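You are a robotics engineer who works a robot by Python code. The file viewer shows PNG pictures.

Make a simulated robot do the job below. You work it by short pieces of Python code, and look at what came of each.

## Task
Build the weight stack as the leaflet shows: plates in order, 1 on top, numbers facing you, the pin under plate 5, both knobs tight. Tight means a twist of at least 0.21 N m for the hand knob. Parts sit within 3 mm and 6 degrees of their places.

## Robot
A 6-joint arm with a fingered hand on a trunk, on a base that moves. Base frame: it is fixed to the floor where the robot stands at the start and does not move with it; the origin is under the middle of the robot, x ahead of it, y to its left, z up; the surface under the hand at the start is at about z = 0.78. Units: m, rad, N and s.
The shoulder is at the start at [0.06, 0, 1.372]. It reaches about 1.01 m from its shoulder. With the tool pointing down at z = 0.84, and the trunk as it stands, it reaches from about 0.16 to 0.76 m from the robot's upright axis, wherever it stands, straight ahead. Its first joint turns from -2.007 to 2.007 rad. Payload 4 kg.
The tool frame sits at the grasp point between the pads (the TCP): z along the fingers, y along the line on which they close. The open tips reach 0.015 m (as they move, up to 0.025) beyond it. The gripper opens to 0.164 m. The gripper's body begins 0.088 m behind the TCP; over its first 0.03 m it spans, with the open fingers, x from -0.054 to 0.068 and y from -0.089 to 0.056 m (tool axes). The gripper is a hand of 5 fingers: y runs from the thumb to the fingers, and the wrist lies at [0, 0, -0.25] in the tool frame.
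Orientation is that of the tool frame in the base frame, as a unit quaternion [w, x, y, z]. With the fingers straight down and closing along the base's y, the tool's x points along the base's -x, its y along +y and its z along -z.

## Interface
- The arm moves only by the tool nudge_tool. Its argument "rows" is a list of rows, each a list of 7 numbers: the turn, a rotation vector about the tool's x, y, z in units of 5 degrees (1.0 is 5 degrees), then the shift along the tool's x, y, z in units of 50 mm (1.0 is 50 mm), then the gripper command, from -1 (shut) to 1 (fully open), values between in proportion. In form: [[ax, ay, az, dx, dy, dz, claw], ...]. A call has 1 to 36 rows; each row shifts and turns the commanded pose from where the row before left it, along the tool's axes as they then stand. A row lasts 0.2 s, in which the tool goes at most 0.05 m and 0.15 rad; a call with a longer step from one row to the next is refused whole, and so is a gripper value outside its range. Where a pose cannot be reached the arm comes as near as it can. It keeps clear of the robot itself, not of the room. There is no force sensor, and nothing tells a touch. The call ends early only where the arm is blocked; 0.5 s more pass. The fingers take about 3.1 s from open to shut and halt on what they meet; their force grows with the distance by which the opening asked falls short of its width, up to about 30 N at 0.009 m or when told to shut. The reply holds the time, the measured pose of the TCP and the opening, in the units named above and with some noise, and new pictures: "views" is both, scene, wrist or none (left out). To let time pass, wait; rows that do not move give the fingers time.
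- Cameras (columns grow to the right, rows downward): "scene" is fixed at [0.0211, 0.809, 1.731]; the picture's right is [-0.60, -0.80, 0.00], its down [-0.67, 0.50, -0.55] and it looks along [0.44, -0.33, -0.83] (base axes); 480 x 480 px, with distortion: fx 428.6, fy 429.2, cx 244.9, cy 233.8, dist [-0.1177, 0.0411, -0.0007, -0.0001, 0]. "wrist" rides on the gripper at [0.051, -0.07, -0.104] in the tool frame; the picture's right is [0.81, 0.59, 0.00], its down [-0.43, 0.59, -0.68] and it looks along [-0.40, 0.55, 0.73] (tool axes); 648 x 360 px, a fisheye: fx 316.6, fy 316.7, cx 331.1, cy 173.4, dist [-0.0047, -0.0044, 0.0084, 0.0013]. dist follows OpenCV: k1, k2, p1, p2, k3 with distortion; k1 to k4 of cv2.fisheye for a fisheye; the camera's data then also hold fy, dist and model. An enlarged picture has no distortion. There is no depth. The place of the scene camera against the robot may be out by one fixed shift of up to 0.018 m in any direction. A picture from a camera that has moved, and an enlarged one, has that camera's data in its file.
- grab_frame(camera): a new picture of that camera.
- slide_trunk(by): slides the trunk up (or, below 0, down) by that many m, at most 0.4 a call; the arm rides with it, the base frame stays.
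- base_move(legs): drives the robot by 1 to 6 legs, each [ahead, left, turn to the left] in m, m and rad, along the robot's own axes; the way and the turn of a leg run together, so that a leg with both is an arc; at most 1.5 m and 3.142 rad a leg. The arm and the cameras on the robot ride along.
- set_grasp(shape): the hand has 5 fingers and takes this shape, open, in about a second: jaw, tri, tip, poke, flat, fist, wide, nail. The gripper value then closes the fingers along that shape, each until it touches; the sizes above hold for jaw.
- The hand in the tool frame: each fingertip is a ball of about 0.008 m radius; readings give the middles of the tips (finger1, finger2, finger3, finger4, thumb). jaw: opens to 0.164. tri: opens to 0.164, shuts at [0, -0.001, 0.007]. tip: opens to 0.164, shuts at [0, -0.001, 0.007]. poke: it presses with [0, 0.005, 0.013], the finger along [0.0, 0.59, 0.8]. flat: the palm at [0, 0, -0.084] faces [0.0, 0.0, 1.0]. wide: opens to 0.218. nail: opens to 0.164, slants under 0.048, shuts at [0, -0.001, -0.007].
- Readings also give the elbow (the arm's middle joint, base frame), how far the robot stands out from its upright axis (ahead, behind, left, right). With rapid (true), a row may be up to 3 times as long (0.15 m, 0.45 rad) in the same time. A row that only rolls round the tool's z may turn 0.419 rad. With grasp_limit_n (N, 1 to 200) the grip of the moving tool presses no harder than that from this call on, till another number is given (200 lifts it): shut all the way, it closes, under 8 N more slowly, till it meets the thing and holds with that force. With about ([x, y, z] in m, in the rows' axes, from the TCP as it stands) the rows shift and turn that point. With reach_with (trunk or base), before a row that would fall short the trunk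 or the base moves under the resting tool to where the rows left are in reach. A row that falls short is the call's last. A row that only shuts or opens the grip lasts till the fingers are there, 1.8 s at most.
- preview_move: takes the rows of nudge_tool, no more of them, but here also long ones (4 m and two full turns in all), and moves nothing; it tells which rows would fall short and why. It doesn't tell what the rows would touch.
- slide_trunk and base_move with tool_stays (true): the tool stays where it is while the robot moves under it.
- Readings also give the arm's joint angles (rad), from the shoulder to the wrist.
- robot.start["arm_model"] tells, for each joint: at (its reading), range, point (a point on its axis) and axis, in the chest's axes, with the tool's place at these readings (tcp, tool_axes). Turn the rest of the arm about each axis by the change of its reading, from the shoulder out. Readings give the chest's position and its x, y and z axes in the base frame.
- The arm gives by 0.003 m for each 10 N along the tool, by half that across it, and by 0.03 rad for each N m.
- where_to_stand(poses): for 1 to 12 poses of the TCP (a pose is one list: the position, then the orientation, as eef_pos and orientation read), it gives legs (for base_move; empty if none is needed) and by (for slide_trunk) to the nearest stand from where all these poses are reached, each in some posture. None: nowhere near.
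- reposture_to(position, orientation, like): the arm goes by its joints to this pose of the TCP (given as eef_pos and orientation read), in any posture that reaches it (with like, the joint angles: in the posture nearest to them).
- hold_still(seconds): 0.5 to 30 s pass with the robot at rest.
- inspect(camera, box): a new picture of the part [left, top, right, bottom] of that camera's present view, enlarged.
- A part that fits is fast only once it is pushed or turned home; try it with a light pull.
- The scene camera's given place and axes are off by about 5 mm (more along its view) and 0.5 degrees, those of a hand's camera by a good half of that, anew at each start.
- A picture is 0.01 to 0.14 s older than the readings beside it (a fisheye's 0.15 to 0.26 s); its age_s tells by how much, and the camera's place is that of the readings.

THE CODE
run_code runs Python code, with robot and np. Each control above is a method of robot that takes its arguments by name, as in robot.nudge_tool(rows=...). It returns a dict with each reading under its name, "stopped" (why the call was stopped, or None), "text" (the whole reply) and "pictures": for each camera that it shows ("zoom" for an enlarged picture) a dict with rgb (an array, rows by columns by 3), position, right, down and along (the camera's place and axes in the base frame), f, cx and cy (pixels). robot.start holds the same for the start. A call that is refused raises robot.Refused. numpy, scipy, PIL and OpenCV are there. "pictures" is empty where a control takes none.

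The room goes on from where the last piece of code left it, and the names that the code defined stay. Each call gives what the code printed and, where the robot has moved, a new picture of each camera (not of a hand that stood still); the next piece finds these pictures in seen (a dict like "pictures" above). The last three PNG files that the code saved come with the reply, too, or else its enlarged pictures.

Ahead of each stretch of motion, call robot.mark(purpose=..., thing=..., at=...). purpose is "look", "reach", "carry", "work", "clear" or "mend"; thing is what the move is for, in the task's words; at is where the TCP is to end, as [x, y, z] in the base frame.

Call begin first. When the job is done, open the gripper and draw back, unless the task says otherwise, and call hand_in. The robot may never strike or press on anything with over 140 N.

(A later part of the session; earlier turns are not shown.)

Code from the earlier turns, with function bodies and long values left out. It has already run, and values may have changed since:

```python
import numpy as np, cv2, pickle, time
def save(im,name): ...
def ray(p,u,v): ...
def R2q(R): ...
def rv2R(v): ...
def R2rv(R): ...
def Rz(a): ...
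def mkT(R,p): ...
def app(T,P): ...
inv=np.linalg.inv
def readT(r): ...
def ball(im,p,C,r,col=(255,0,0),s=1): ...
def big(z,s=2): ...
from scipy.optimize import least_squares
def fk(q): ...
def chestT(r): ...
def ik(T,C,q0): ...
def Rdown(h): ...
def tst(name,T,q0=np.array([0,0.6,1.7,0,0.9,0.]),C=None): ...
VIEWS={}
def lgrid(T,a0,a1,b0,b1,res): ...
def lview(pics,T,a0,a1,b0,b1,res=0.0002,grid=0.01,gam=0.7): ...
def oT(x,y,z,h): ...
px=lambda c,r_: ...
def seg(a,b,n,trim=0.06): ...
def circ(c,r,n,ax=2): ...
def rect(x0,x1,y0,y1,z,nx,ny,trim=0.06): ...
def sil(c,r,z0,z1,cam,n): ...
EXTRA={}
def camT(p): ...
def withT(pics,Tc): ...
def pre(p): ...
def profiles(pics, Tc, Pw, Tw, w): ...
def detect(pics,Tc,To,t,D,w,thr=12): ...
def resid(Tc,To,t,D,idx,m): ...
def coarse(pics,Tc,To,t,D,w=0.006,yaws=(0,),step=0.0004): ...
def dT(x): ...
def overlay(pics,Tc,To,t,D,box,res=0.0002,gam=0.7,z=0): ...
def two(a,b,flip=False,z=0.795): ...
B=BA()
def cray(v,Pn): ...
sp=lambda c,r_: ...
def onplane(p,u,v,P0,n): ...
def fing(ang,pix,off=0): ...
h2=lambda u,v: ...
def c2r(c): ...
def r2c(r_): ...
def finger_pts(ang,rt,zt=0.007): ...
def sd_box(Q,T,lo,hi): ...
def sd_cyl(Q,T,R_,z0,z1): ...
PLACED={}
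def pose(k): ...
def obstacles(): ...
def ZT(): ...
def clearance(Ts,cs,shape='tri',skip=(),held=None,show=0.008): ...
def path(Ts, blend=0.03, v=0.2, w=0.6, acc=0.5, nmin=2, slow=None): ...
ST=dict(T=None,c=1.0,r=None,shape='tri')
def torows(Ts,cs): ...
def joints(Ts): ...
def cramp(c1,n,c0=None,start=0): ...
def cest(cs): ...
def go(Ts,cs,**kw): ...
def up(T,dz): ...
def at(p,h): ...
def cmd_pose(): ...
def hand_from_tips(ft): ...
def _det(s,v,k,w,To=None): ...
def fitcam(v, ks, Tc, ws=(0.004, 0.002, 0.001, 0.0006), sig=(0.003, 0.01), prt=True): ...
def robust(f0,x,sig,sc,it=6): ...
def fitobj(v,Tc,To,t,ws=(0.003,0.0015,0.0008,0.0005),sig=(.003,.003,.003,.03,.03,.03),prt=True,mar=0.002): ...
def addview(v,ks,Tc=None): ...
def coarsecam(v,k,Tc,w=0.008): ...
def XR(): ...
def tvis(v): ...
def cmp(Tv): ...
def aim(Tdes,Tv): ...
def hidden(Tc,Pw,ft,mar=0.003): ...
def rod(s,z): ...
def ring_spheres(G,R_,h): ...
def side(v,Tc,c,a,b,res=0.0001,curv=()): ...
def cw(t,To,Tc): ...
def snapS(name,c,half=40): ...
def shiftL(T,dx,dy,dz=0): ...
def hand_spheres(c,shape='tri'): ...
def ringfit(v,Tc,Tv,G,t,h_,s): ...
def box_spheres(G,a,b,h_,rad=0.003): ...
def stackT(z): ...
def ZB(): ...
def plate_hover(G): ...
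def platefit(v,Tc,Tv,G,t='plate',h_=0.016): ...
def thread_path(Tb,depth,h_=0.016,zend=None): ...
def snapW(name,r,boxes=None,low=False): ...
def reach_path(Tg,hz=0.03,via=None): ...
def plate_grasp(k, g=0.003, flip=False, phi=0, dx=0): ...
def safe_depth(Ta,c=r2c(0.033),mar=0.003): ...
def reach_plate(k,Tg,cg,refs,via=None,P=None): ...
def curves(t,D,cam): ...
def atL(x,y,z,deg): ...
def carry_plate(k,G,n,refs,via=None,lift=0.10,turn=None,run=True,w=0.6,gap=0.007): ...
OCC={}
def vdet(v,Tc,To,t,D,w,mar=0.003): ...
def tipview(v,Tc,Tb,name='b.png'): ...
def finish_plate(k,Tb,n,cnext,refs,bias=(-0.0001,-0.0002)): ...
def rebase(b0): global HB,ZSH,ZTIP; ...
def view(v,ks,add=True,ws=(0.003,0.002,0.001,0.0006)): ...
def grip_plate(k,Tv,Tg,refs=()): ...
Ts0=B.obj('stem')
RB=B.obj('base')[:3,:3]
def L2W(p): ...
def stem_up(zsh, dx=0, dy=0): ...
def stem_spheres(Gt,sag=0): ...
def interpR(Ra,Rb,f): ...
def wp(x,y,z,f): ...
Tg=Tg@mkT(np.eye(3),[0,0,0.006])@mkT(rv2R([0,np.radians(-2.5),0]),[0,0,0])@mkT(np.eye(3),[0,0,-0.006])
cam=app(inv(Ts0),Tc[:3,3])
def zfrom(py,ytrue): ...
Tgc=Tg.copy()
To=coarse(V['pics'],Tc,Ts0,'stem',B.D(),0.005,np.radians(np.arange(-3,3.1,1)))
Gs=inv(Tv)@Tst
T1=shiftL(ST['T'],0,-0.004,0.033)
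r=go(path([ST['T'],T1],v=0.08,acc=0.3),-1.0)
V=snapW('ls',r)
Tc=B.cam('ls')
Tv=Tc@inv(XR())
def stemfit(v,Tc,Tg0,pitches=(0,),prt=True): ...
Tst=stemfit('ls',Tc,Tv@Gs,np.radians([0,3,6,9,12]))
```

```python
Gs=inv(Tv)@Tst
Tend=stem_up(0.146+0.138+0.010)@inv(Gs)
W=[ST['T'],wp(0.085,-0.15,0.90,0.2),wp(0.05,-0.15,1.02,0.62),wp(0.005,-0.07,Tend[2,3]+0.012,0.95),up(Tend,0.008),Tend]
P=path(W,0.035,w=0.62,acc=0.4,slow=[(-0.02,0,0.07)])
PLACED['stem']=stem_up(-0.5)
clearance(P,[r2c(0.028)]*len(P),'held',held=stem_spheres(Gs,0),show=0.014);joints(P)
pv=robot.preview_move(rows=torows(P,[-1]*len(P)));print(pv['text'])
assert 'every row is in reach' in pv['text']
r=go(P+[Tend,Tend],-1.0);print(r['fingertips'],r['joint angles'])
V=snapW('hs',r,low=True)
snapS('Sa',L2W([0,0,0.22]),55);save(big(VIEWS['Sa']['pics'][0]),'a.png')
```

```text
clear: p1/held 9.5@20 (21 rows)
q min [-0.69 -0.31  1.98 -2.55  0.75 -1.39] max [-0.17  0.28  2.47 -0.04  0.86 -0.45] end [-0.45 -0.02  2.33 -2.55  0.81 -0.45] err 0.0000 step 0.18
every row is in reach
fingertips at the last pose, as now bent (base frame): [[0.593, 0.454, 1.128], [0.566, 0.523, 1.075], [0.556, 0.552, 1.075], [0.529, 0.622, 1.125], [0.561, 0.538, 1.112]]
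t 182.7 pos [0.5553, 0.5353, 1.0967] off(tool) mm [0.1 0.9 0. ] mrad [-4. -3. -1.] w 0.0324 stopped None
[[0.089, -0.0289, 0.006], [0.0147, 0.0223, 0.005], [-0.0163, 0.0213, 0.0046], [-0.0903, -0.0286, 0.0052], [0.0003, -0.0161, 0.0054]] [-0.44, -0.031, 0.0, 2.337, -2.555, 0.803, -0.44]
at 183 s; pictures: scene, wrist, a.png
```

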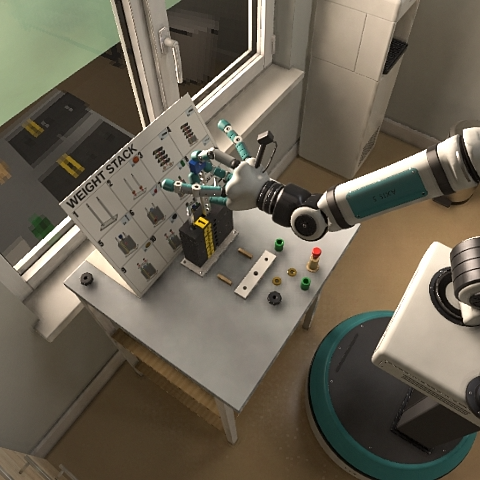

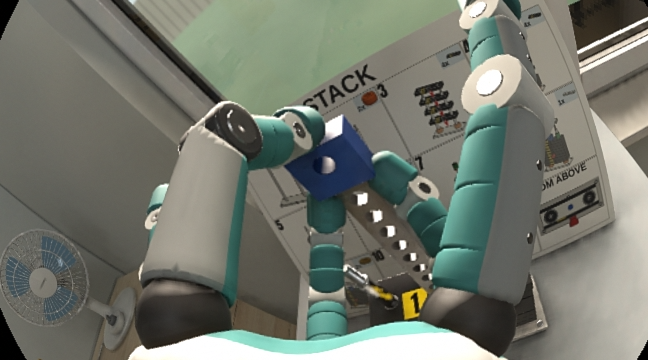

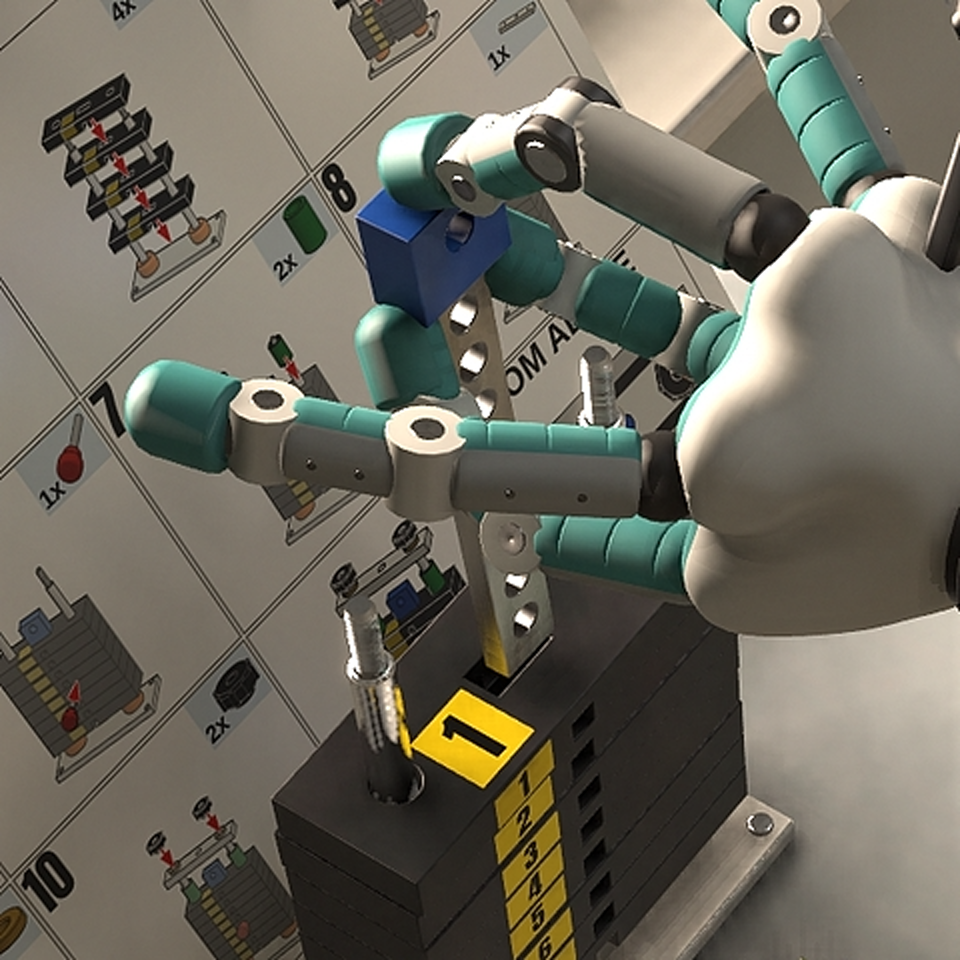

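```python
def hiddenW(Tc,Pw,Tt,ft,mar=0.003):
    S=hand_from_tips(ft);S=np.vstack([S,[[0,0,-0.125,0.052],[0,0,-0.17,0.04],[0,0,-0.21,0.055],[0,0,-0.25,0.055],[0.056,-0.077,-0.113,0.018]]])
    Cc=app(Tt,S[:,:3])-Tc[:3,3];c=Pw-Tc[:3,3];L=np.linalg.norm(c,axis=1);d=c/L[:,None]
    t=d@Cc.T;D=np.linalg.norm(d[:,None,:]*t[...,None]-Cc[None],axis=2)
    return ((D<np.maximum(S[None,:,3],0.0095)+mar)&(t<L[:,None]-0.004)).any(1)
def jointfit(vs,To,t,Tt,ft,ws=(0.003,0.0015,0.0008,0.0005),sig=(.003,.003,.003,.05,.05,.05),wts=None):
    D=B.D();x=np.zeros(6)
    for w in ws:
        ob=[]
        for v,Tc in vs:
            idx,m=vdet(v,Tc,To@dT(x),t,D,w,0.001)
            if v.startswith('S'):
                Pl,_=curves(t,D,app(inv(To@dT(x)),Tc[:3,3]));h=hiddenW(Tc,app(To@dT(x),Pl[idx]),Tt,ft,0.002);idx=idx[~h];m=m[~h]
            ob.append((Tc,idx,m))
        f0=lambda x:np.concatenate([resid(Tc,To@dT(x),t,D,idx,m) for Tc,idx,m in ob]);x=robust(f0,x,np.array(sig),w/3)
    print('joint',(x*1000).round(1),'+-',(robust.sd*1000).round(1),[(len(idx),round(1000*float(np.median(abs(resid(Tc,To@dT(x),t,D,idx,m)))),2)) for Tc,idx,m in ob])
    return To@dT(x)
OCC['hs']=[]
Tc,Tv=view('hs',['p1','rodtop','tips'],add=False,ws=(0.004,0.003,0.002,0.001,0.0006))
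Ts_=B.cam('S0')
Tp1=fitobj('Sa',Ts_,PLACED['p1'],'plate',ws=(0.0015,0.0008,0.0005),sig=(.002,.002,.0003,.002,.002,.01))
Tst=jointfit([('hs',Tc),('Sa',Ts_)],Tv@Gs,'stem',Tv,r['fingertips'])
def stemrep(Tst):
    L=inv(B.obj('base'))@Tst;print('tip centre',(app(L,[-0.138,0,-0.004])*1000).round(2),'shoulder',(app(L,[0,0,-0.004])*1000).round(2),'rot mrad',(1000*R2rv((Tst@inv(stem_up(0)))[:3,:3])@RB).round(1))
stemrep(Tv@Gs);stemrep(Tst)
box=np.vstack([seg([-.138,a,b],[-.09,a,b],12)[0] for a in(-.0097,.0097) for b in(0,-.008)])
c=app(Tst,[-0.12,0,0])
save(np.hstack([side('hs',Tc,c,0.04,0.04,0.00012,curv=[cw('stem',Tst,Tc),cw('plate',PLACED['p1'],Tc)]),side('Sa',Ts_,c,0.04,0.04,0.00012,curv=[cw('stem',Tst,Ts_),app(Tst,box),cw('plate',PLACED['p1'],Ts_)])]),'a.png')
c=app(Tst,[-0.005,0,0])
save(np.hstack([side('hs',Tc,c,0.04,0.04,0.00012,curv=[cw('stem',Tst,Tc)]),side('Sa',Ts_,c,0.04,0.04,0.00012,curv=[cw('stem',Tst,Ts_)])]),'b.png')
```

```text
cam fit hs [ 1.   1.  -0.5 -0.3  0.3 -0. ] n 5 med 0.03
seen-cmd (tool) mm [ 2.9 -0.6  0.9] mrad [-5.4 -3.1  1.1] | read-cmd [0.1 0.9 0. ] [-4. -3. -1.]
obj fit plate [ 0.4  0.3  0.  -0.  -0.2 -1.1] +- [0.2 0.2 0.3 1.9 1.8 2.3] n 89 med 0.12
joint [  2.2  -0.1   0.7  34.8   8.8 -11.2] +- [0.2 0.1 0.1 9.8 1.3 2. ] [(50, 0.18), (32, 0.22)]
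tip centre [  2.72   0.15 156.67] shoulder [  2.87   0.9  294.66] rot mrad [-5.4  1.   3. ]
tip centre [  1.15  -1.75 158.83] shoulder [  2.81   0.24 296.8 ] rot mrad [-14.2  12.3  37.8]
at 183 s; pictures: a.png, b.png
```

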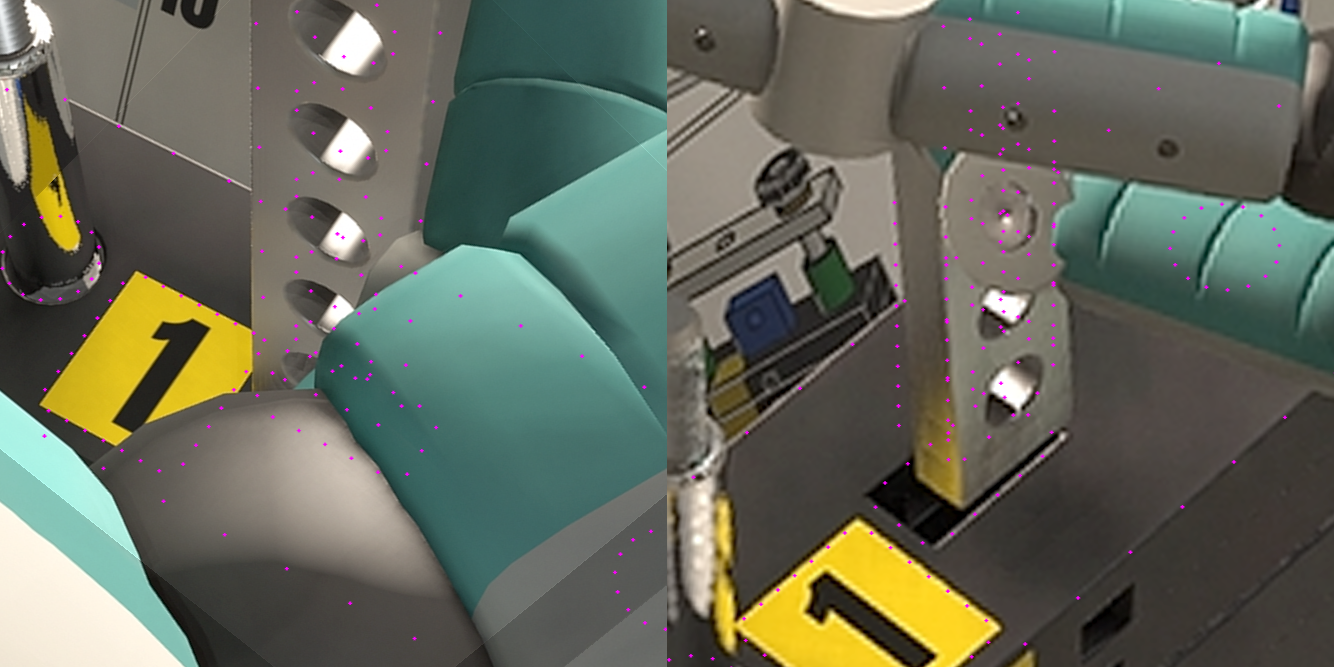

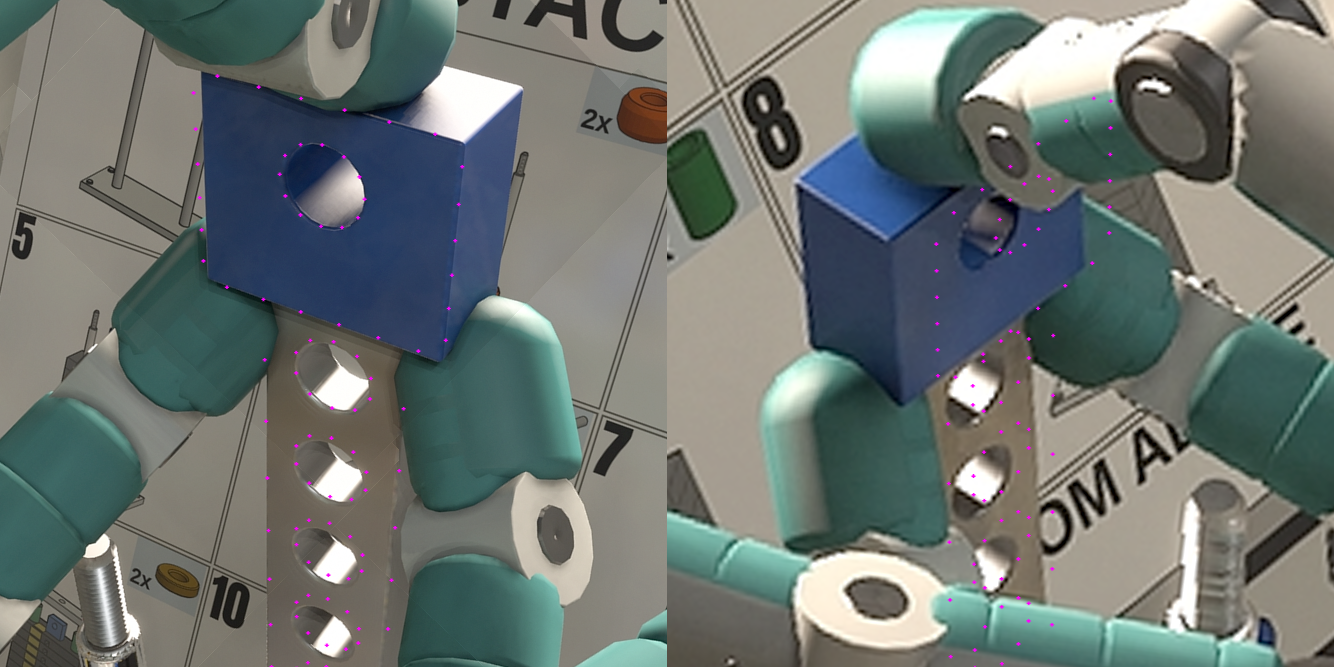

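```python
def sideray(Tc,c,a,b,res,px_,py_):
    d=c-Tc[:3,3];d/=np.linalg.norm(d);x=np.cross(d,[0,0,1]);x/=np.linalg.norm(x);y=np.cross(-d,x)
    q=c+x*(-a+px_*res)+y*(b-py_*res)-Tc[:3,3];return Tc[:3,:3].T@q/np.linalg.norm(q)
c1=app(Tst,[-0.12,0,0]);c2=app(Tst,[-0.005,0,0]);hx=lambda i:-0.0116-0.0161*(i-1)
# stem +y is to the left as seen from the front
sO=[(c1,(296,507),[-.138,.0097,0]),(c1,(405,420),[-.138,-.0097,0]),(c1,(250,476),[-.138,.0097,-.008]),(c1,(346,390),[hx(8),0,0]),(c2,(223,241),[.028,.0156,.0037]),(c2,(236,406),[0,.0156,.0037]),(c2,(130,184),[.028,.0156,-.0117]),(c2,(417,261),[0,-.0156,.0037])]
wO=[(c2,(202,72),[.028,.0156,.0037]),(c2,(465,144),[.028,-.0156,.0037]),(c2,(443,361),[0,-.0156,.0037]),(c2,(208,277),[0,.0156,.0037]),(c2,(332,376),[hx(1),0,0]),(c2,(328,472),[hx(2),0,0]),(c2,(325,557),[hx(3),0,0]),(c1,(338,40),[hx(4),0,0]),(c1,(333,141),[hx(5),0,0]),(c1,(328,231),[hx(6),0,0]),(c1,(322,305),[hx(7),0,0])]
D=B.D();pO=[(c1,(136,271),[D['l0'],D['l3'],0]),(c1,(39,404),[D['l0'],D['l2'],0])]
sR=[(sideray(Ts_,c,.04,.04,.00012,*p),np.array(X)) for c,p,X in sO];wR=[(sideray(Tc,c,.04,.04,.00012,*p),np.array(X)) for c,p,X in wO];pR=[(sideray(Tc,c,.04,.04,.00012,*p),np.array(X)) for c,p,X in pO]
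def pr(T,R_): return np.concatenate([np.cross(d,app(T,X)) for d,X in R_])
def f(x):
    To=Tst@dT(x[:6]);Tw=Tc@dT(x[6:])
    return np.r_[pr(inv(Ts_)@To,sR)/0.0004,pr(inv(Tw)@To,wR)/0.0003,pr(inv(Tw)@Tp1,pR)/0.0003,x[6:9]/0.002,x[9:]/0.003]
s=least_squares(f,np.zeros(12));print((s.x*1000).round(1),np.abs(s.fun).max())
Tst=Tst@dT(s.x[:6]);Tc=Tc@dT(s.x[6:]);Tv=Tc@inv(XR());cmp(Tv);stemrep(Tst)
Tst=jointfit([('hs',Tc),('Sa',Ts_)],Tst,'stem',Tv,r['fingertips'],ws=(0.0008,0.0005),sig=(.001,.001,.001,.02,.01,.01));stemrep(Tst)
print('tips in stem frame',app(inv(Tst)@Tv,r['fingertips']))
c=app(Tst,[-0.12,0,0])
save(np.hstack([side('hs',Tc,c,0.04,0.04,0.00012,curv=[cw('stem',Tst,Tc),cw('plate',PLACED['p1'],Tc)]),side('Sa',Ts_,c,0.04,0.04,0.00012,curv=[cw('stem',Tst,Ts_),app(Tst,box),cw('plate',PLACED['p1'],Ts_)])]),'a.png')
c=app(Tst,[-0.005,0,0])
save(np.hstack([side('hs',Tc,c,0.04,0.04,0.00012,curv=[cw('stem',Tst,Tc)]),side('Sa',Ts_,c,0.04,0.04,0.00012,curv=[cw('stem',Tst,Ts_)])]),'b.png')
```

```text
[ -3.8   1.8  -3.1 -24.2  46.4   8.5  -0.1   0.8   1.2   0.7   0.8  -0. ] 1.6672271128040372
seen-cmd (tool) mm [2.2 0.4 1.3] mrad [-5.1 -2.2  0.5] | read-cmd [0.1 0.9 0. ] [-4. -3. -1.]
tip centre [  0.62  -5.14 155.08] shoulder [  0.94   3.22 292.83] rot mrad [-60.6   2.7  13.9]
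joint [-0.1  0.2  0.  -3.7 -0.1  3.1] +- [0.1 0.1 0.1 8.4 1.  1.3] [(79, 0.21), (52, 0.19)]
tip centre [  0.9   -5.13 155.02] shoulder [  0.79   3.21 292.77] rot mrad [-60.4  -0.5  10.3]
tips in stem frame [[ 0.0478 -0.0893 -0.0038]
 [-0.0048 -0.016  -0.0033]
 [-0.0044  0.015  -0.0022]
 [ 0.0441  0.0899  0.0006]
 [ 0.0333 -0.0009 -0.0019]]
at 183 s; pictures: a.png, b.png
```

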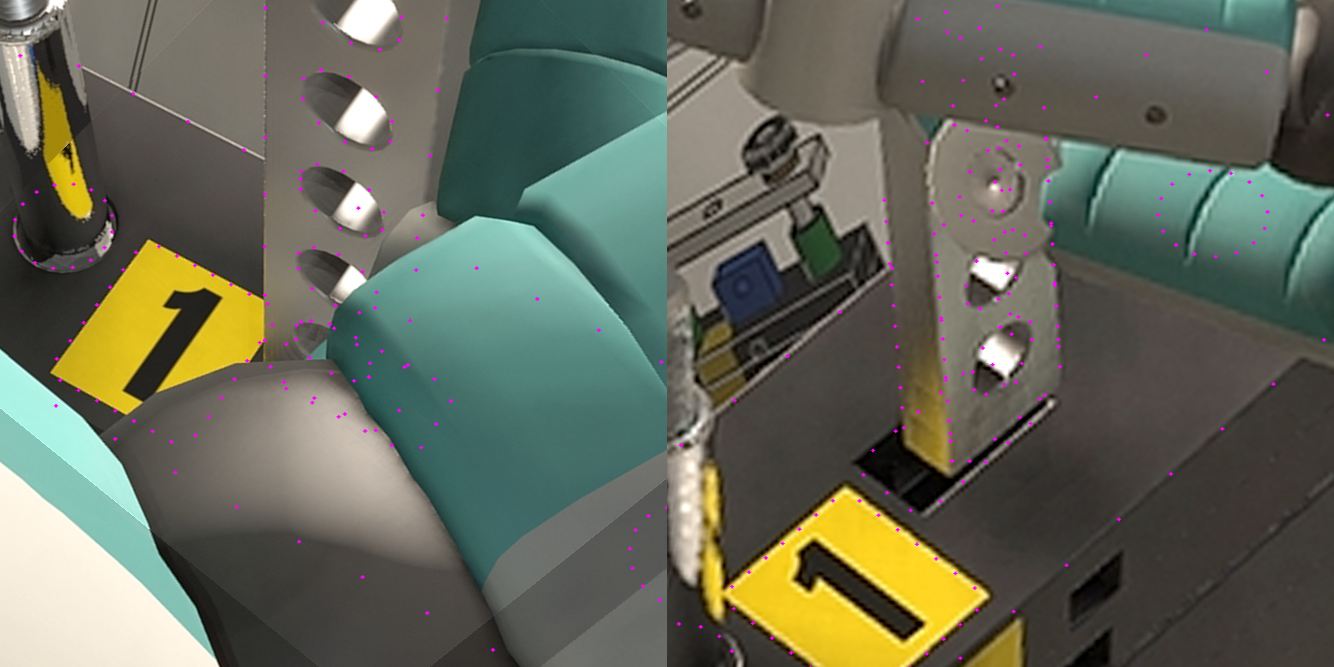

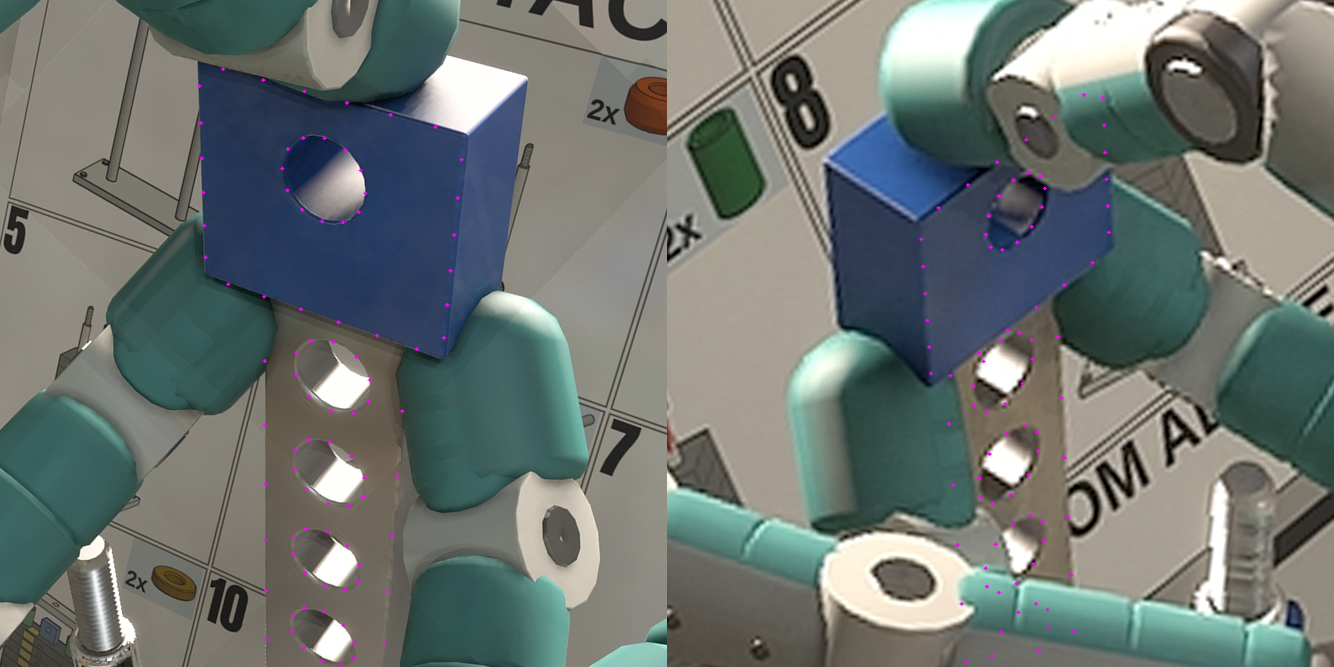

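```python
Gs=inv(Tv)@Tst
Ta=stem_up(0.1464+0.138+0.003,0,0.0001)@inv(Tst)@ST['T']
P=path([ST['T'],Ta],v=0.04,w=0.15);joints(P)
r=go(P+[Ta,Ta],-1.0);print(r['fingertips'])
def stem_measure(v,Tguess):
    V=snapW(v,ST['r'],low=True);snapS('Sa',0.5*(app(Tguess,[-0.05,0,0])+L2W([0,0,0.2])),50)
    B.addview(v);Tc=B.cam(v)@dT(XS);Tv=Tc@inv(XR())
    OCC[v]=[(Tguess,[-.138,-.0097,-.008],[0,.0097,0])]
    D=B.D();x=np.zeros(12);To=Tv@Gs if Tguess is None else Tguess
    for w in(0.002,0.0012,0.0008,0.0005):
        Tw=Tc@dT(x[6:]);Tq=To@dT(x[:6]);ow=vdet(v,Tw,Tq,'stem',D,w,0.0)
        keep=app(Tq,curves('stem',D,None)[0])[:,2]>ZB()+0.149
        ow=(ow[0][keep[ow[0]]],ow[1][keep[ow[0]]])
        op=vdet(v,Tw,Tp1,'plate',D,w,-0.003);orr=vdet(v,Tw,B.obj('base'),'tips',D,w,-0.002)
        idx,m=vdet('Sa',Ts_,Tq,'stemS',D,w);Pl=app(Tq,curves('stemS',D,None)[0][idx]);h=hiddenW(Ts_,Pl,Tw@inv(XR()),ST['r']['fingertips'],0.001)|(Pl[:,2]<ZB()+0.1475);os_=(idx[~h],m[~h])
        f0=lambda x:np.r_[resid(Tc@dT(x[6:]),To@dT(x[:6]),'stem',D,*ow),resid(Tc@dT(x[6:]),Tp1,'plate',D,*op),resid(Tc@dT(x[6:]),B.obj('base'),'tips',D,*orr),resid(Ts_,To@dT(x[:6]),'stemS',D,*os_)]
        x=robust(f0,x,np.array([.003]*3+[.03]*3+[.001]*3+[.002]*3),w/3)
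    print((x*1000).round(1),[len(o[0]) for o in(ow,op,orr,os_)],'med',round(1000*np.median(abs(f0(x))),2))
    Tq=To@dT(x[:6]);Tw=Tc@dT(x[6:]);cmp(Tw@inv(XR()));stemrep(Tq)
    c=L2W([0,0,0.17])
    save(np.hstack([side(v,Tw,c,0.04,0.045,0.00012,curv=[cw('stem',Tq,Tw),cw('plate',Tp1,Tw)]),side('Sa',Ts_,c,0.04,0.045,0.00012,curv=[cw('stemS',Tq,Ts_),cw('plate',Tp1,Ts_)])]),'a.png')
    return Tq,Tw@inv(XR())
def stemS(D,cam):
    c=[seg([-.138,a,b],[-.005,a,b],30,0.01) for a,b in((.0097,0),(-.0097,0),(.0097,-.008))]+[seg([-.138,-.0097,0],[-.138,.0097,0],6,.1),seg([-.138,.0097,0],[-.138,.0097,-.008],3,.2)]
    c+=[circ([hx(i),0,0],D['str'],10) for i in range(1,9)]+rect(0,D['hL'],-D['hW'],D['hW'],D['hZ'],6,6,.1)+[seg([0,D['hW'],-.0117],[D['hL'],D['hW'],-.0117],6,.1),seg([D['hL'],D['hW'],-.0117],[D['hL'],D['hW'],.0037],4,.1)]
    return c
EXTRA['stemS']=stemS
d=inv(B.cam('hs'))@Tc;XS=np.r_[d[:3,3],R2rv(d[:3,:3])];print(XS)
Tst,Tv=stem_measure('hs2',stem_up(0.1464+0.138+0.003,0,0.0001))
```

```text
q min [-0.46 -0.01  2.34 -2.58  0.85 -0.43] max [-0.45  0.02  2.35 -2.56  0.93 -0.4 ] end [-0.46  0.02  2.35 -2.58  0.93 -0.4 ] err 0.0000 step 0.04
t 184.0 pos [0.5523, 0.5363, 1.0921] off(tool) mm [-0.9 -0.2  1.7] mrad [-2. -5. -0.] w 0.0328 stopped None
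[[0.089, -0.0289, 0.006], [0.0148, 0.0209, 0.0047], [-0.0163, 0.0213, 0.0046], [-0.0903, -0.0286, 0.0052], [0.0003, -0.0161, 0.0054]]
[ 0.0008  0.0017  0.0007  0.0005  0.0011 -0.0001]
[ 0.   1.1  0.3 -5.6 -4.8  1.8 -0.3 -0.9 -0.5  0.7  0.6  0.3] [88, 39, 7, 80] med 0.11
seen-cmd (tool) mm [0.3 1.5 2. ] mrad [ 0.2 -5.  -1.6] | read-cmd [-0.9 -0.2  1.7] [-2. -5. -0.]
tip centre [ -0.86   0.41 149.45] shoulder [ -1.11  -0.25 287.45] rot mrad [ 4.8 -1.8 -5.6]
at 184 s; pictures: scene, wrist, a.png
```

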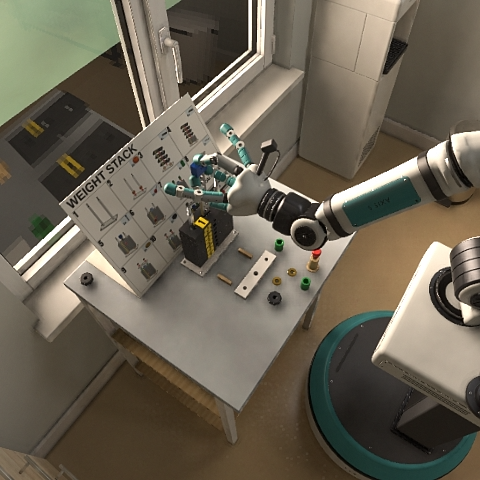

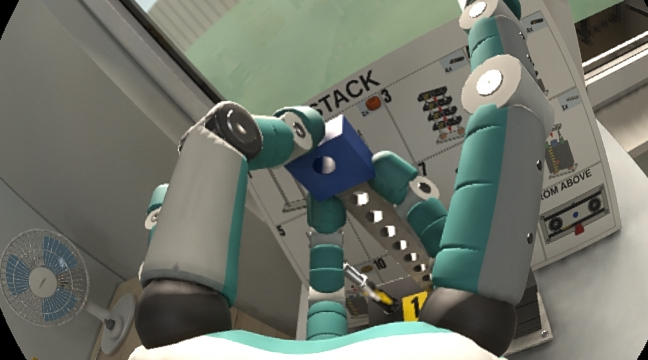

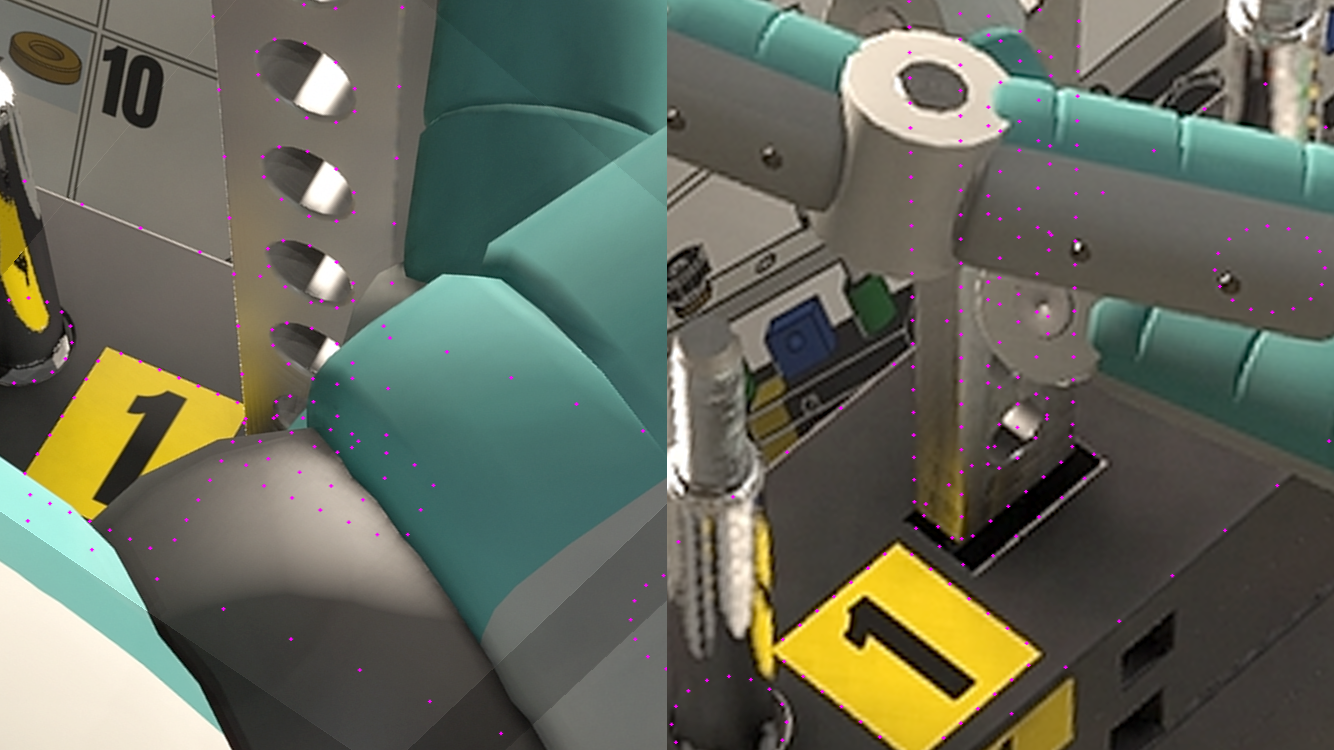

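```python
Gs=inv(Tv)@Tst
Ta=stem_up(0.1464+0.138+0.0015,0.0001,0.0001)@inv(Tst)@ST['T'];Tb_=up(Ta,-0.024)
r=go(path([ST['T'],Ta,Tb_],0.002,v=0.035)+[Tb_,Tb_],-1.0);print(r['fingertips'])
Tst,Tv=stem_measure('hs3',stem_up(0.1464+0.138+0.0015-0.024,0.0001,0.0001))
```

```text
t 185.3 pos [0.5521, 0.5343, 1.0655] off(tool) mm [-0.4  0.8  0.4] mrad [-2.  2.  3.] w 0.0326 stopped None
[[0.089, -0.0289, 0.006], [0.0148, 0.0209, 0.0047], [-0.0162, 0.02, 0.0049], [-0.0903, -0.0286, 0.0052], [-0.0003, -0.0173, 0.0061]]
[ 0.7 -0.8 -0.6  1.4 10.7  6.8  0.1 -0.3  1.3  2.  -0.2 -0. ] [80, 57, 6, 47] med 0.09
seen-cmd (tool) mm [1.1 0.8 2.4] mrad [0.5 1.3 3.4] | read-cmd [-0.4  0.8  0.4] [-2.  2.  3.]
tip centre [  1.84  -0.83 124.59] shoulder [  0.9    0.65 262.58] rot mrad [-10.7  -6.8   1.4]
at 185 s; pictures: scene, wrist, a.png
```

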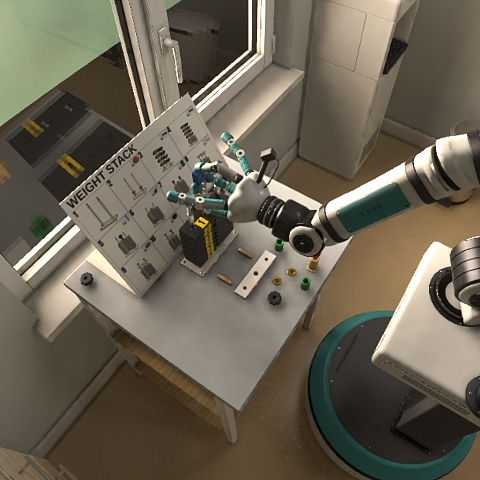

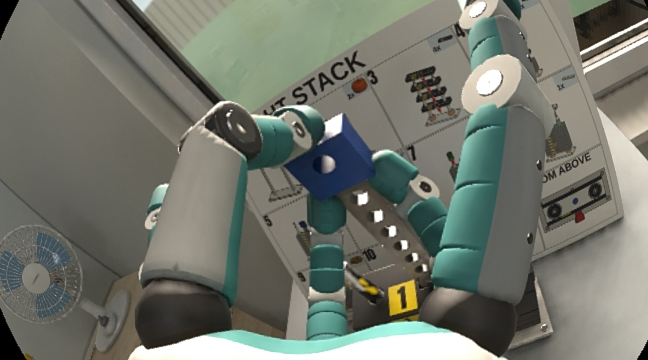

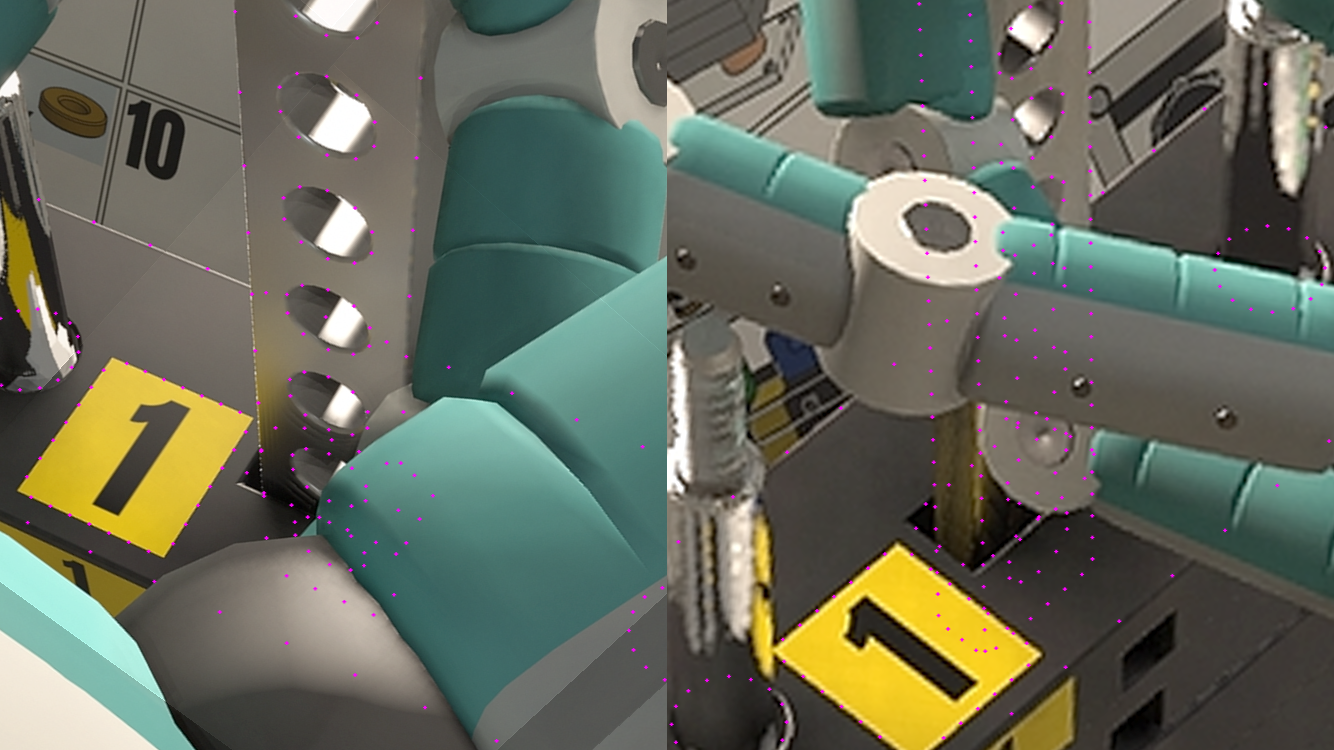

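```python
def stem_step(Tst,dz,v,gain=0.75,cx=-0.0002,cy=0.0001):
    global Gs
    L=inv(B.obj('base'))@Tst;Td=stem_up(L[2,3]-0.001,cx,cy)
    d=inv(Tst)@Td;Ta=Tst@mkT(rv2R(gain*R2rv(d[:3,:3])),gain*d[:3,3])@inv(Tst)@ST['T'];Tb_=up(Ta,-dz)
    P=[up(Ta,0.0003)]+path([Ta,Tb_],v=0.04)
    r=go(P+[Tb_,Tb_],-1.0);print(r['fingertips'])
    return stem_measure(v,up(Td,-dz))
Tst,Tv=stem_step(Tst,0.030,'hs4')
```

```text
t 187.2 pos [0.553, 0.5345, 1.0349] off(tool) mm [0.5 0.7 1.8] mrad [-3. -1.  1.] w 0.0329 stopped None
[[0.089, -0.0289, 0.006], [0.0164, 0.0217, 0.0051], [-0.0162, 0.02, 0.0049], [-0.0903, -0.0286, 0.0052], [-0.0003, -0.0173, 0.0061]]
[-0.5 -0.4  0.2 -1.8  4.2  1.2 -0.9  1.2  0.4 -0.1 -0.3 -1.5] [68, 56, 54, 35] med 0.13
seen-cmd (tool) mm [0.6 2.  2.4] mrad [-1.   1.  -0.2] | read-cmd [0.5 0.7 1.8] [-3. -1.  1.]
tip centre [ 0.34 -0.71 93.07] shoulder [  0.18  -0.13 231.06] rot mrad [-4.2 -1.2 -1.8]
at 187 s; pictures: scene, wrist, a.png
```

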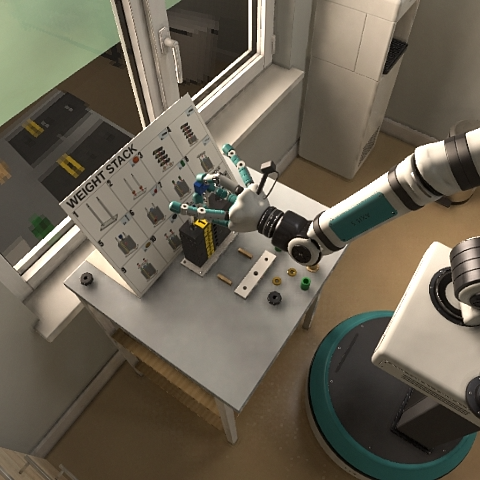

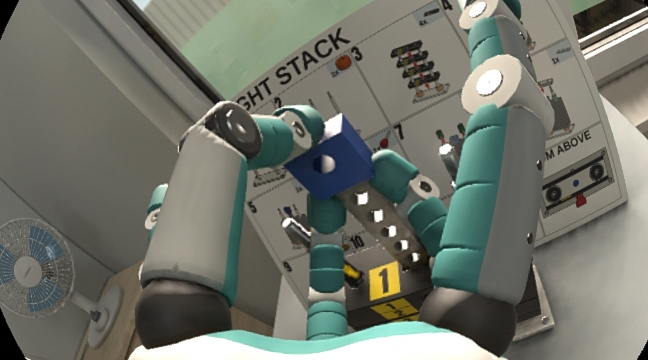

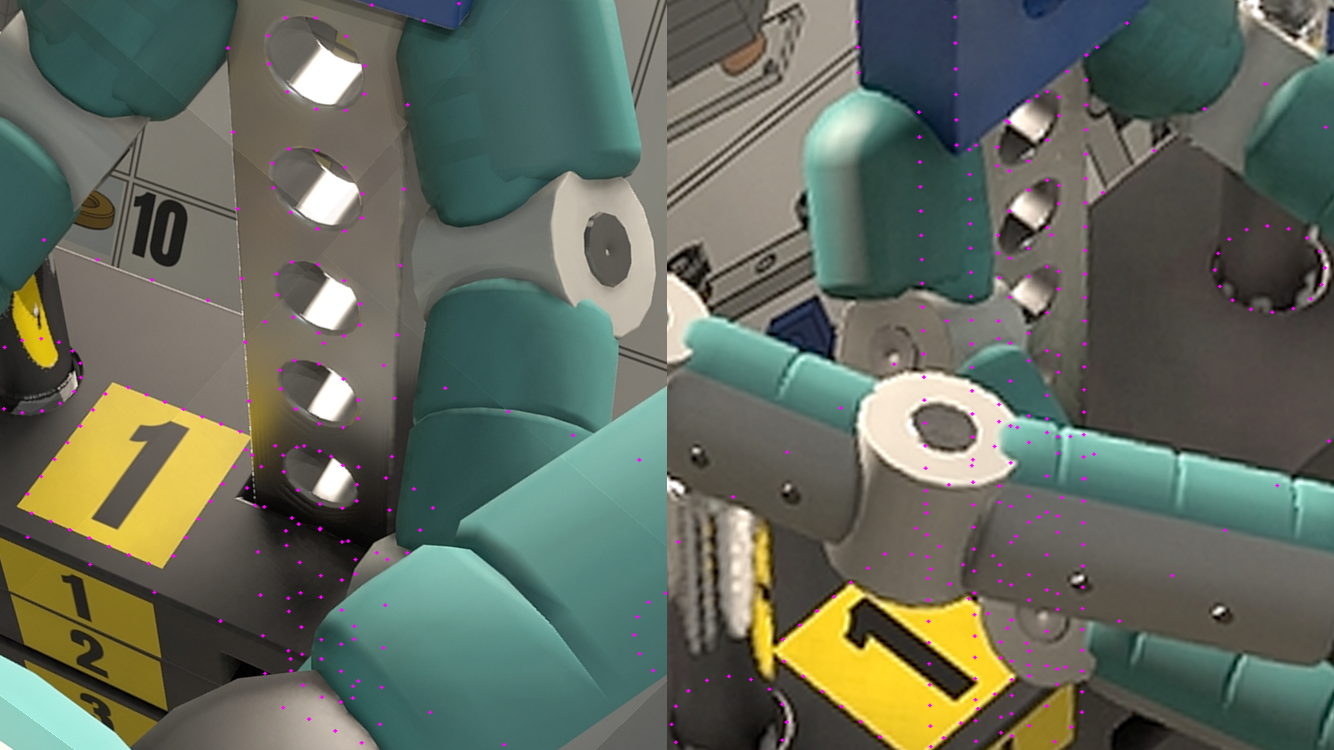

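```python
Tst,Tv=stem_step(Tst,0.032,'hs5',gain=0.9,cx=-0.0001,cy=0.0004)
r=ST['r'];S=hand_from_tips(r['fingertips']);z=VIEWS['Sa']['pics'][0];zc=withT([z],Ts_)[0];im=big(z)
for q in S[:70]: ball(im,zc,app(Tv,q[:3]),q[3],(255,255,0),2)
save(im,'b.png')
Gs=inv(Tv)@Tst
for zz in(0.185,0.18,0.175,0.17):
    print(zz);clearance([stem_up(zz)@inv(Gs)],[r2c(0.031)],'held',show=0.012)
```

```text
t 189.3 pos [0.5521, 0.5349, 1.0018] off(tool) mm [0.  0.8 0.7] mrad [-7.  0.  0.] w 0.0333 stopped None
[[0.089, -0.0289, 0.006], [0.0157, 0.0198, 0.0044], [-0.0162, 0.02, 0.0049], [-0.0903, -0.0286, 0.0052], [-0.0003, -0.0173, 0.0061]]
[ 1.2  0.3  0.5 -1.   4.1  7.3 -0.4 -1.5 -1.2  1.7 -0.7 -2. ] [45, 38, 44, 34] med 0.1
seen-cmd (tool) mm [0.5 0.9 2. ] mrad [-3.7 -0.2 -1.6] | read-cmd [0.  0.8 0.7] [-7.  0.  0.]
tip centre [ 0.62 -0.69 61.24] shoulder [ -0.38  -0.11 199.24] rot mrad [-4.1 -7.3 -1. ]
0.185
clear: p1/f2 7.6@0, p1/f3 8.5@0 (1 rows)
0.18
clear: p1/f2 4.2@0, p1/f3 4.6@0 (1 rows)
0.175
clear: p1/f2 0.2@0, p1/f3 0.9@0 (1 rows)
0.17
clear: p1/f2 -2.6@0, p1/f3 -2.4@0, p2/f2 8.7@0, p2/f3 9.9@0 (1 rows)
at 189 s; pictures: scene, wrist, a.png, b.png
```

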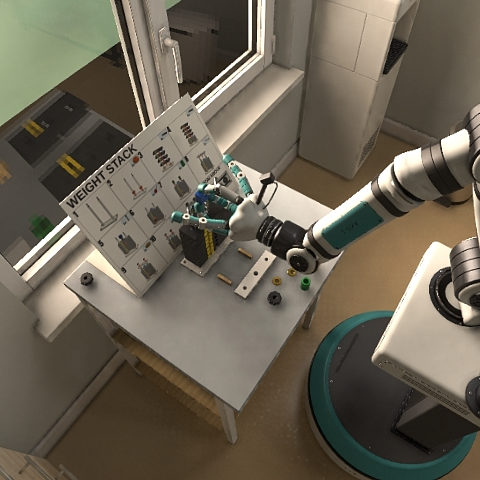

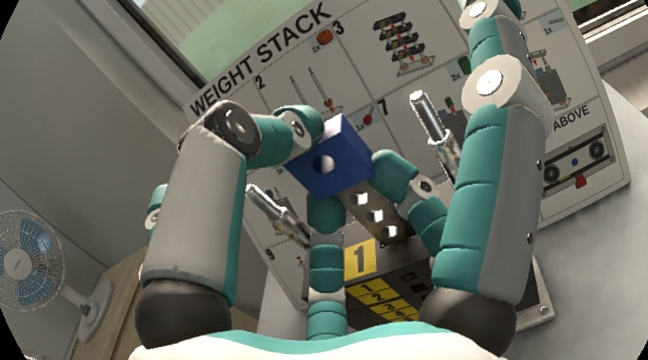

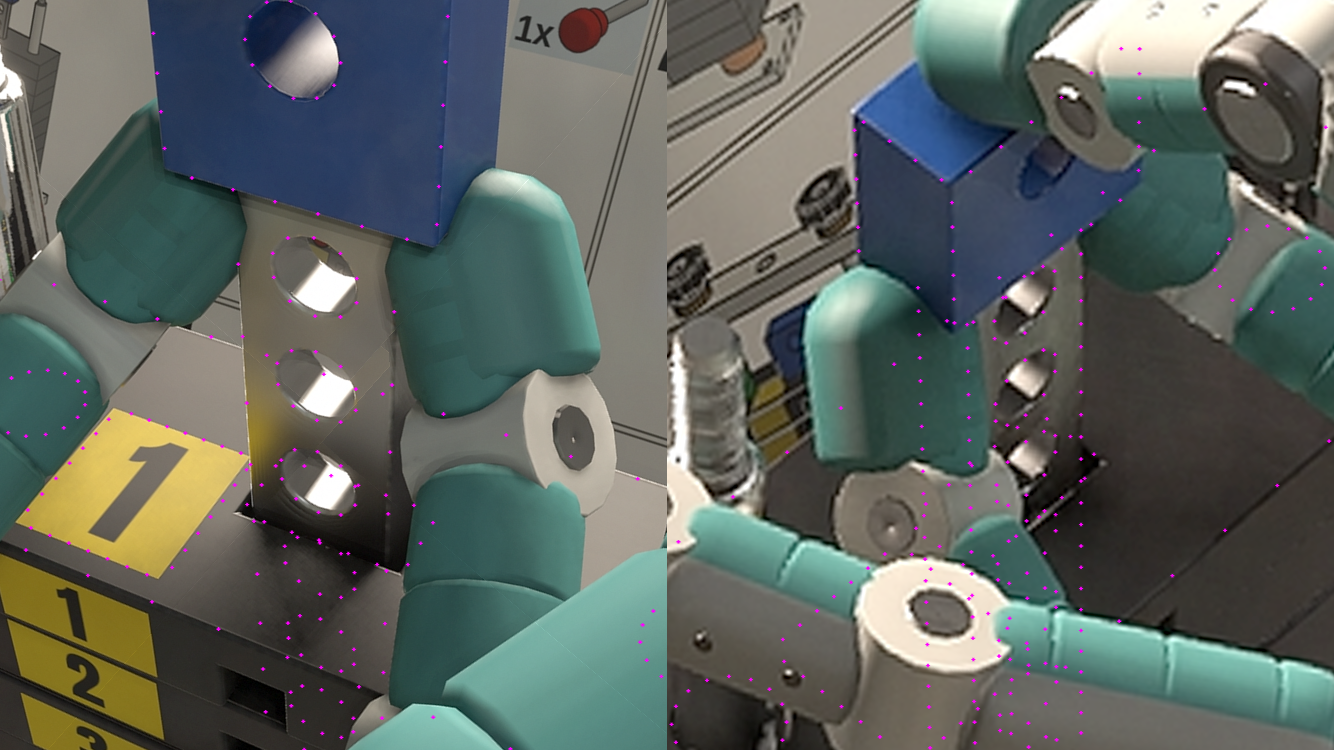

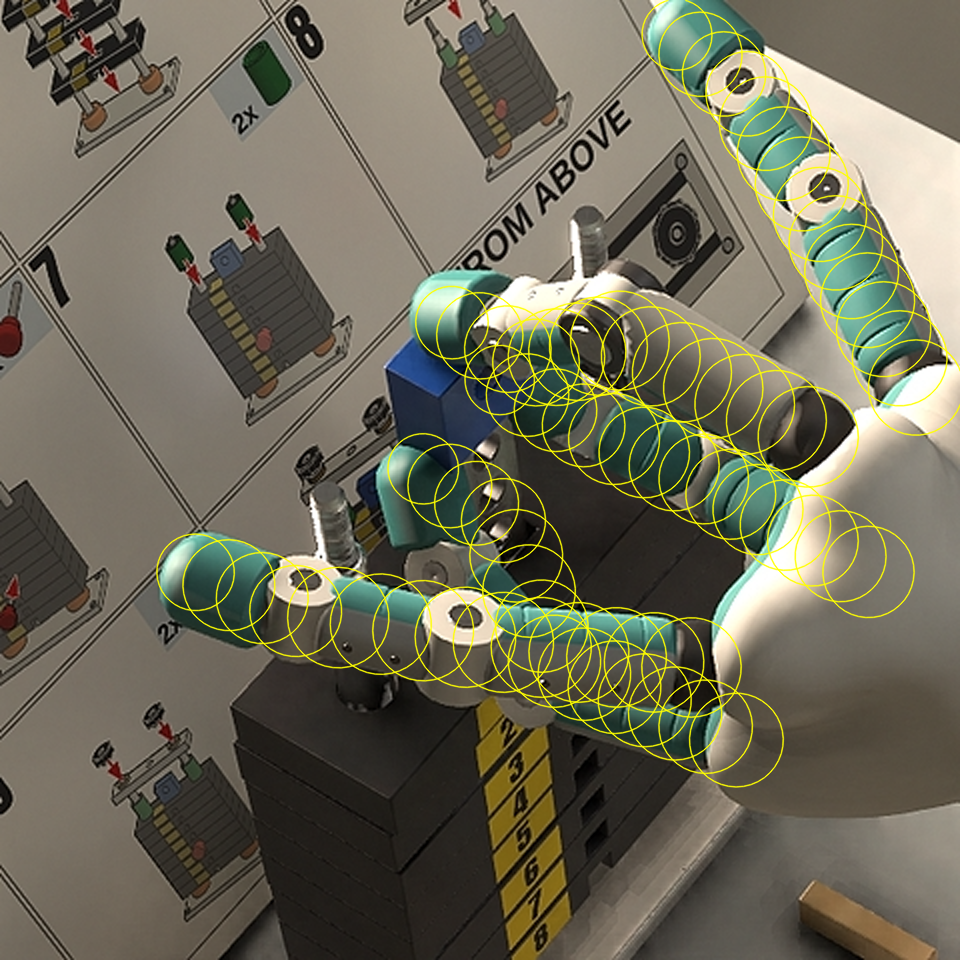

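```python
def fing2(zc,Tt,ang,pix,off,s=2):
    e=np.array([np.cos(np.radians(ang)),np.sin(np.radians(ang)),0]);n=Tt[:3,:3]@np.cross(e,[0,0,1]);n*=np.sign(np.dot(n,zc['position']-Tt[:3,3]))
    for (u,v),o in zip(pix,off):
        X=app(inv(Tt),onplane(zc,(u+.5)/s-.5,(v+.5)/s-.5,Tt[:3,3]+n*o,n));print(ang,'r %.4f z %.4f'%(X@e,X[2]),'view cos %.2f'%np.dot(n,-ray(zc,u/s,v/s)))
fing2(zc,Tv,126,[(436,572)],[0.009]);fing2(zc,Tv,270,[(492,342),(590,342),(820,428)],[0.009,0.0115,0]);fing2(zc,Tv,198,[(305,580),(463,615),(690,672)],[0.009,0.010,0]);fing2(zc,Tv,-18,[(741,80),(824,188),(910,378)],[0.009,0.010,0])
ww=withT([VIEWS['hs5']['full']],Tv@XR())[0]
fing2(ww,Tv,54,[(425,188)],[0.009],1);fing2(ww,Tv,270,[(298,129),(237,127)],[0.009,0.0115],1);fing2(ww,Tv,-18,[(479,8),(490,82)],[0.009,0.010],1)
print(r['fingertips'])
```

```text
126 r 0.0425 z -0.0085 view cos 0.83
270 r 0.0334 z -0.0115 view cos 0.47
270 r 0.0570 z -0.0399 view cos 0.48
270 r 0.0518 z -0.0900 view cos 0.50
198 r 0.0895 z -0.0166 view cos 0.66
198 r 0.0766 z -0.0475 view cos 0.66
198 r 0.0480 z -0.0877 view cos 0.66
-18 r 0.0880 z -0.0161 view cos 0.89
-18 r 0.0743 z -0.0473 view cos 0.90
-18 r 0.0478 z -0.0848 view cos 0.92
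54 r 0.0428 z -0.0100 view cos 0.55
270 r 0.0296 z -0.0143 view cos 0.41
270 r 0.0530 z -0.0427 view cos 0.55
-18 r 0.0879 z -0.0179 view cos 0.44
-18 r 0.0746 z -0.0486 view cos 0.60
[[0.089, -0.0289, 0.006], [0.0157, 0.0198, 0.0044], [-0.0162, 0.02, 0.0049], [-0.0903, -0.0286, 0.0052], [-0.0003, -0.0173, 0.0061]]
at 189 s; pictures: none, as the robot has not moved
```

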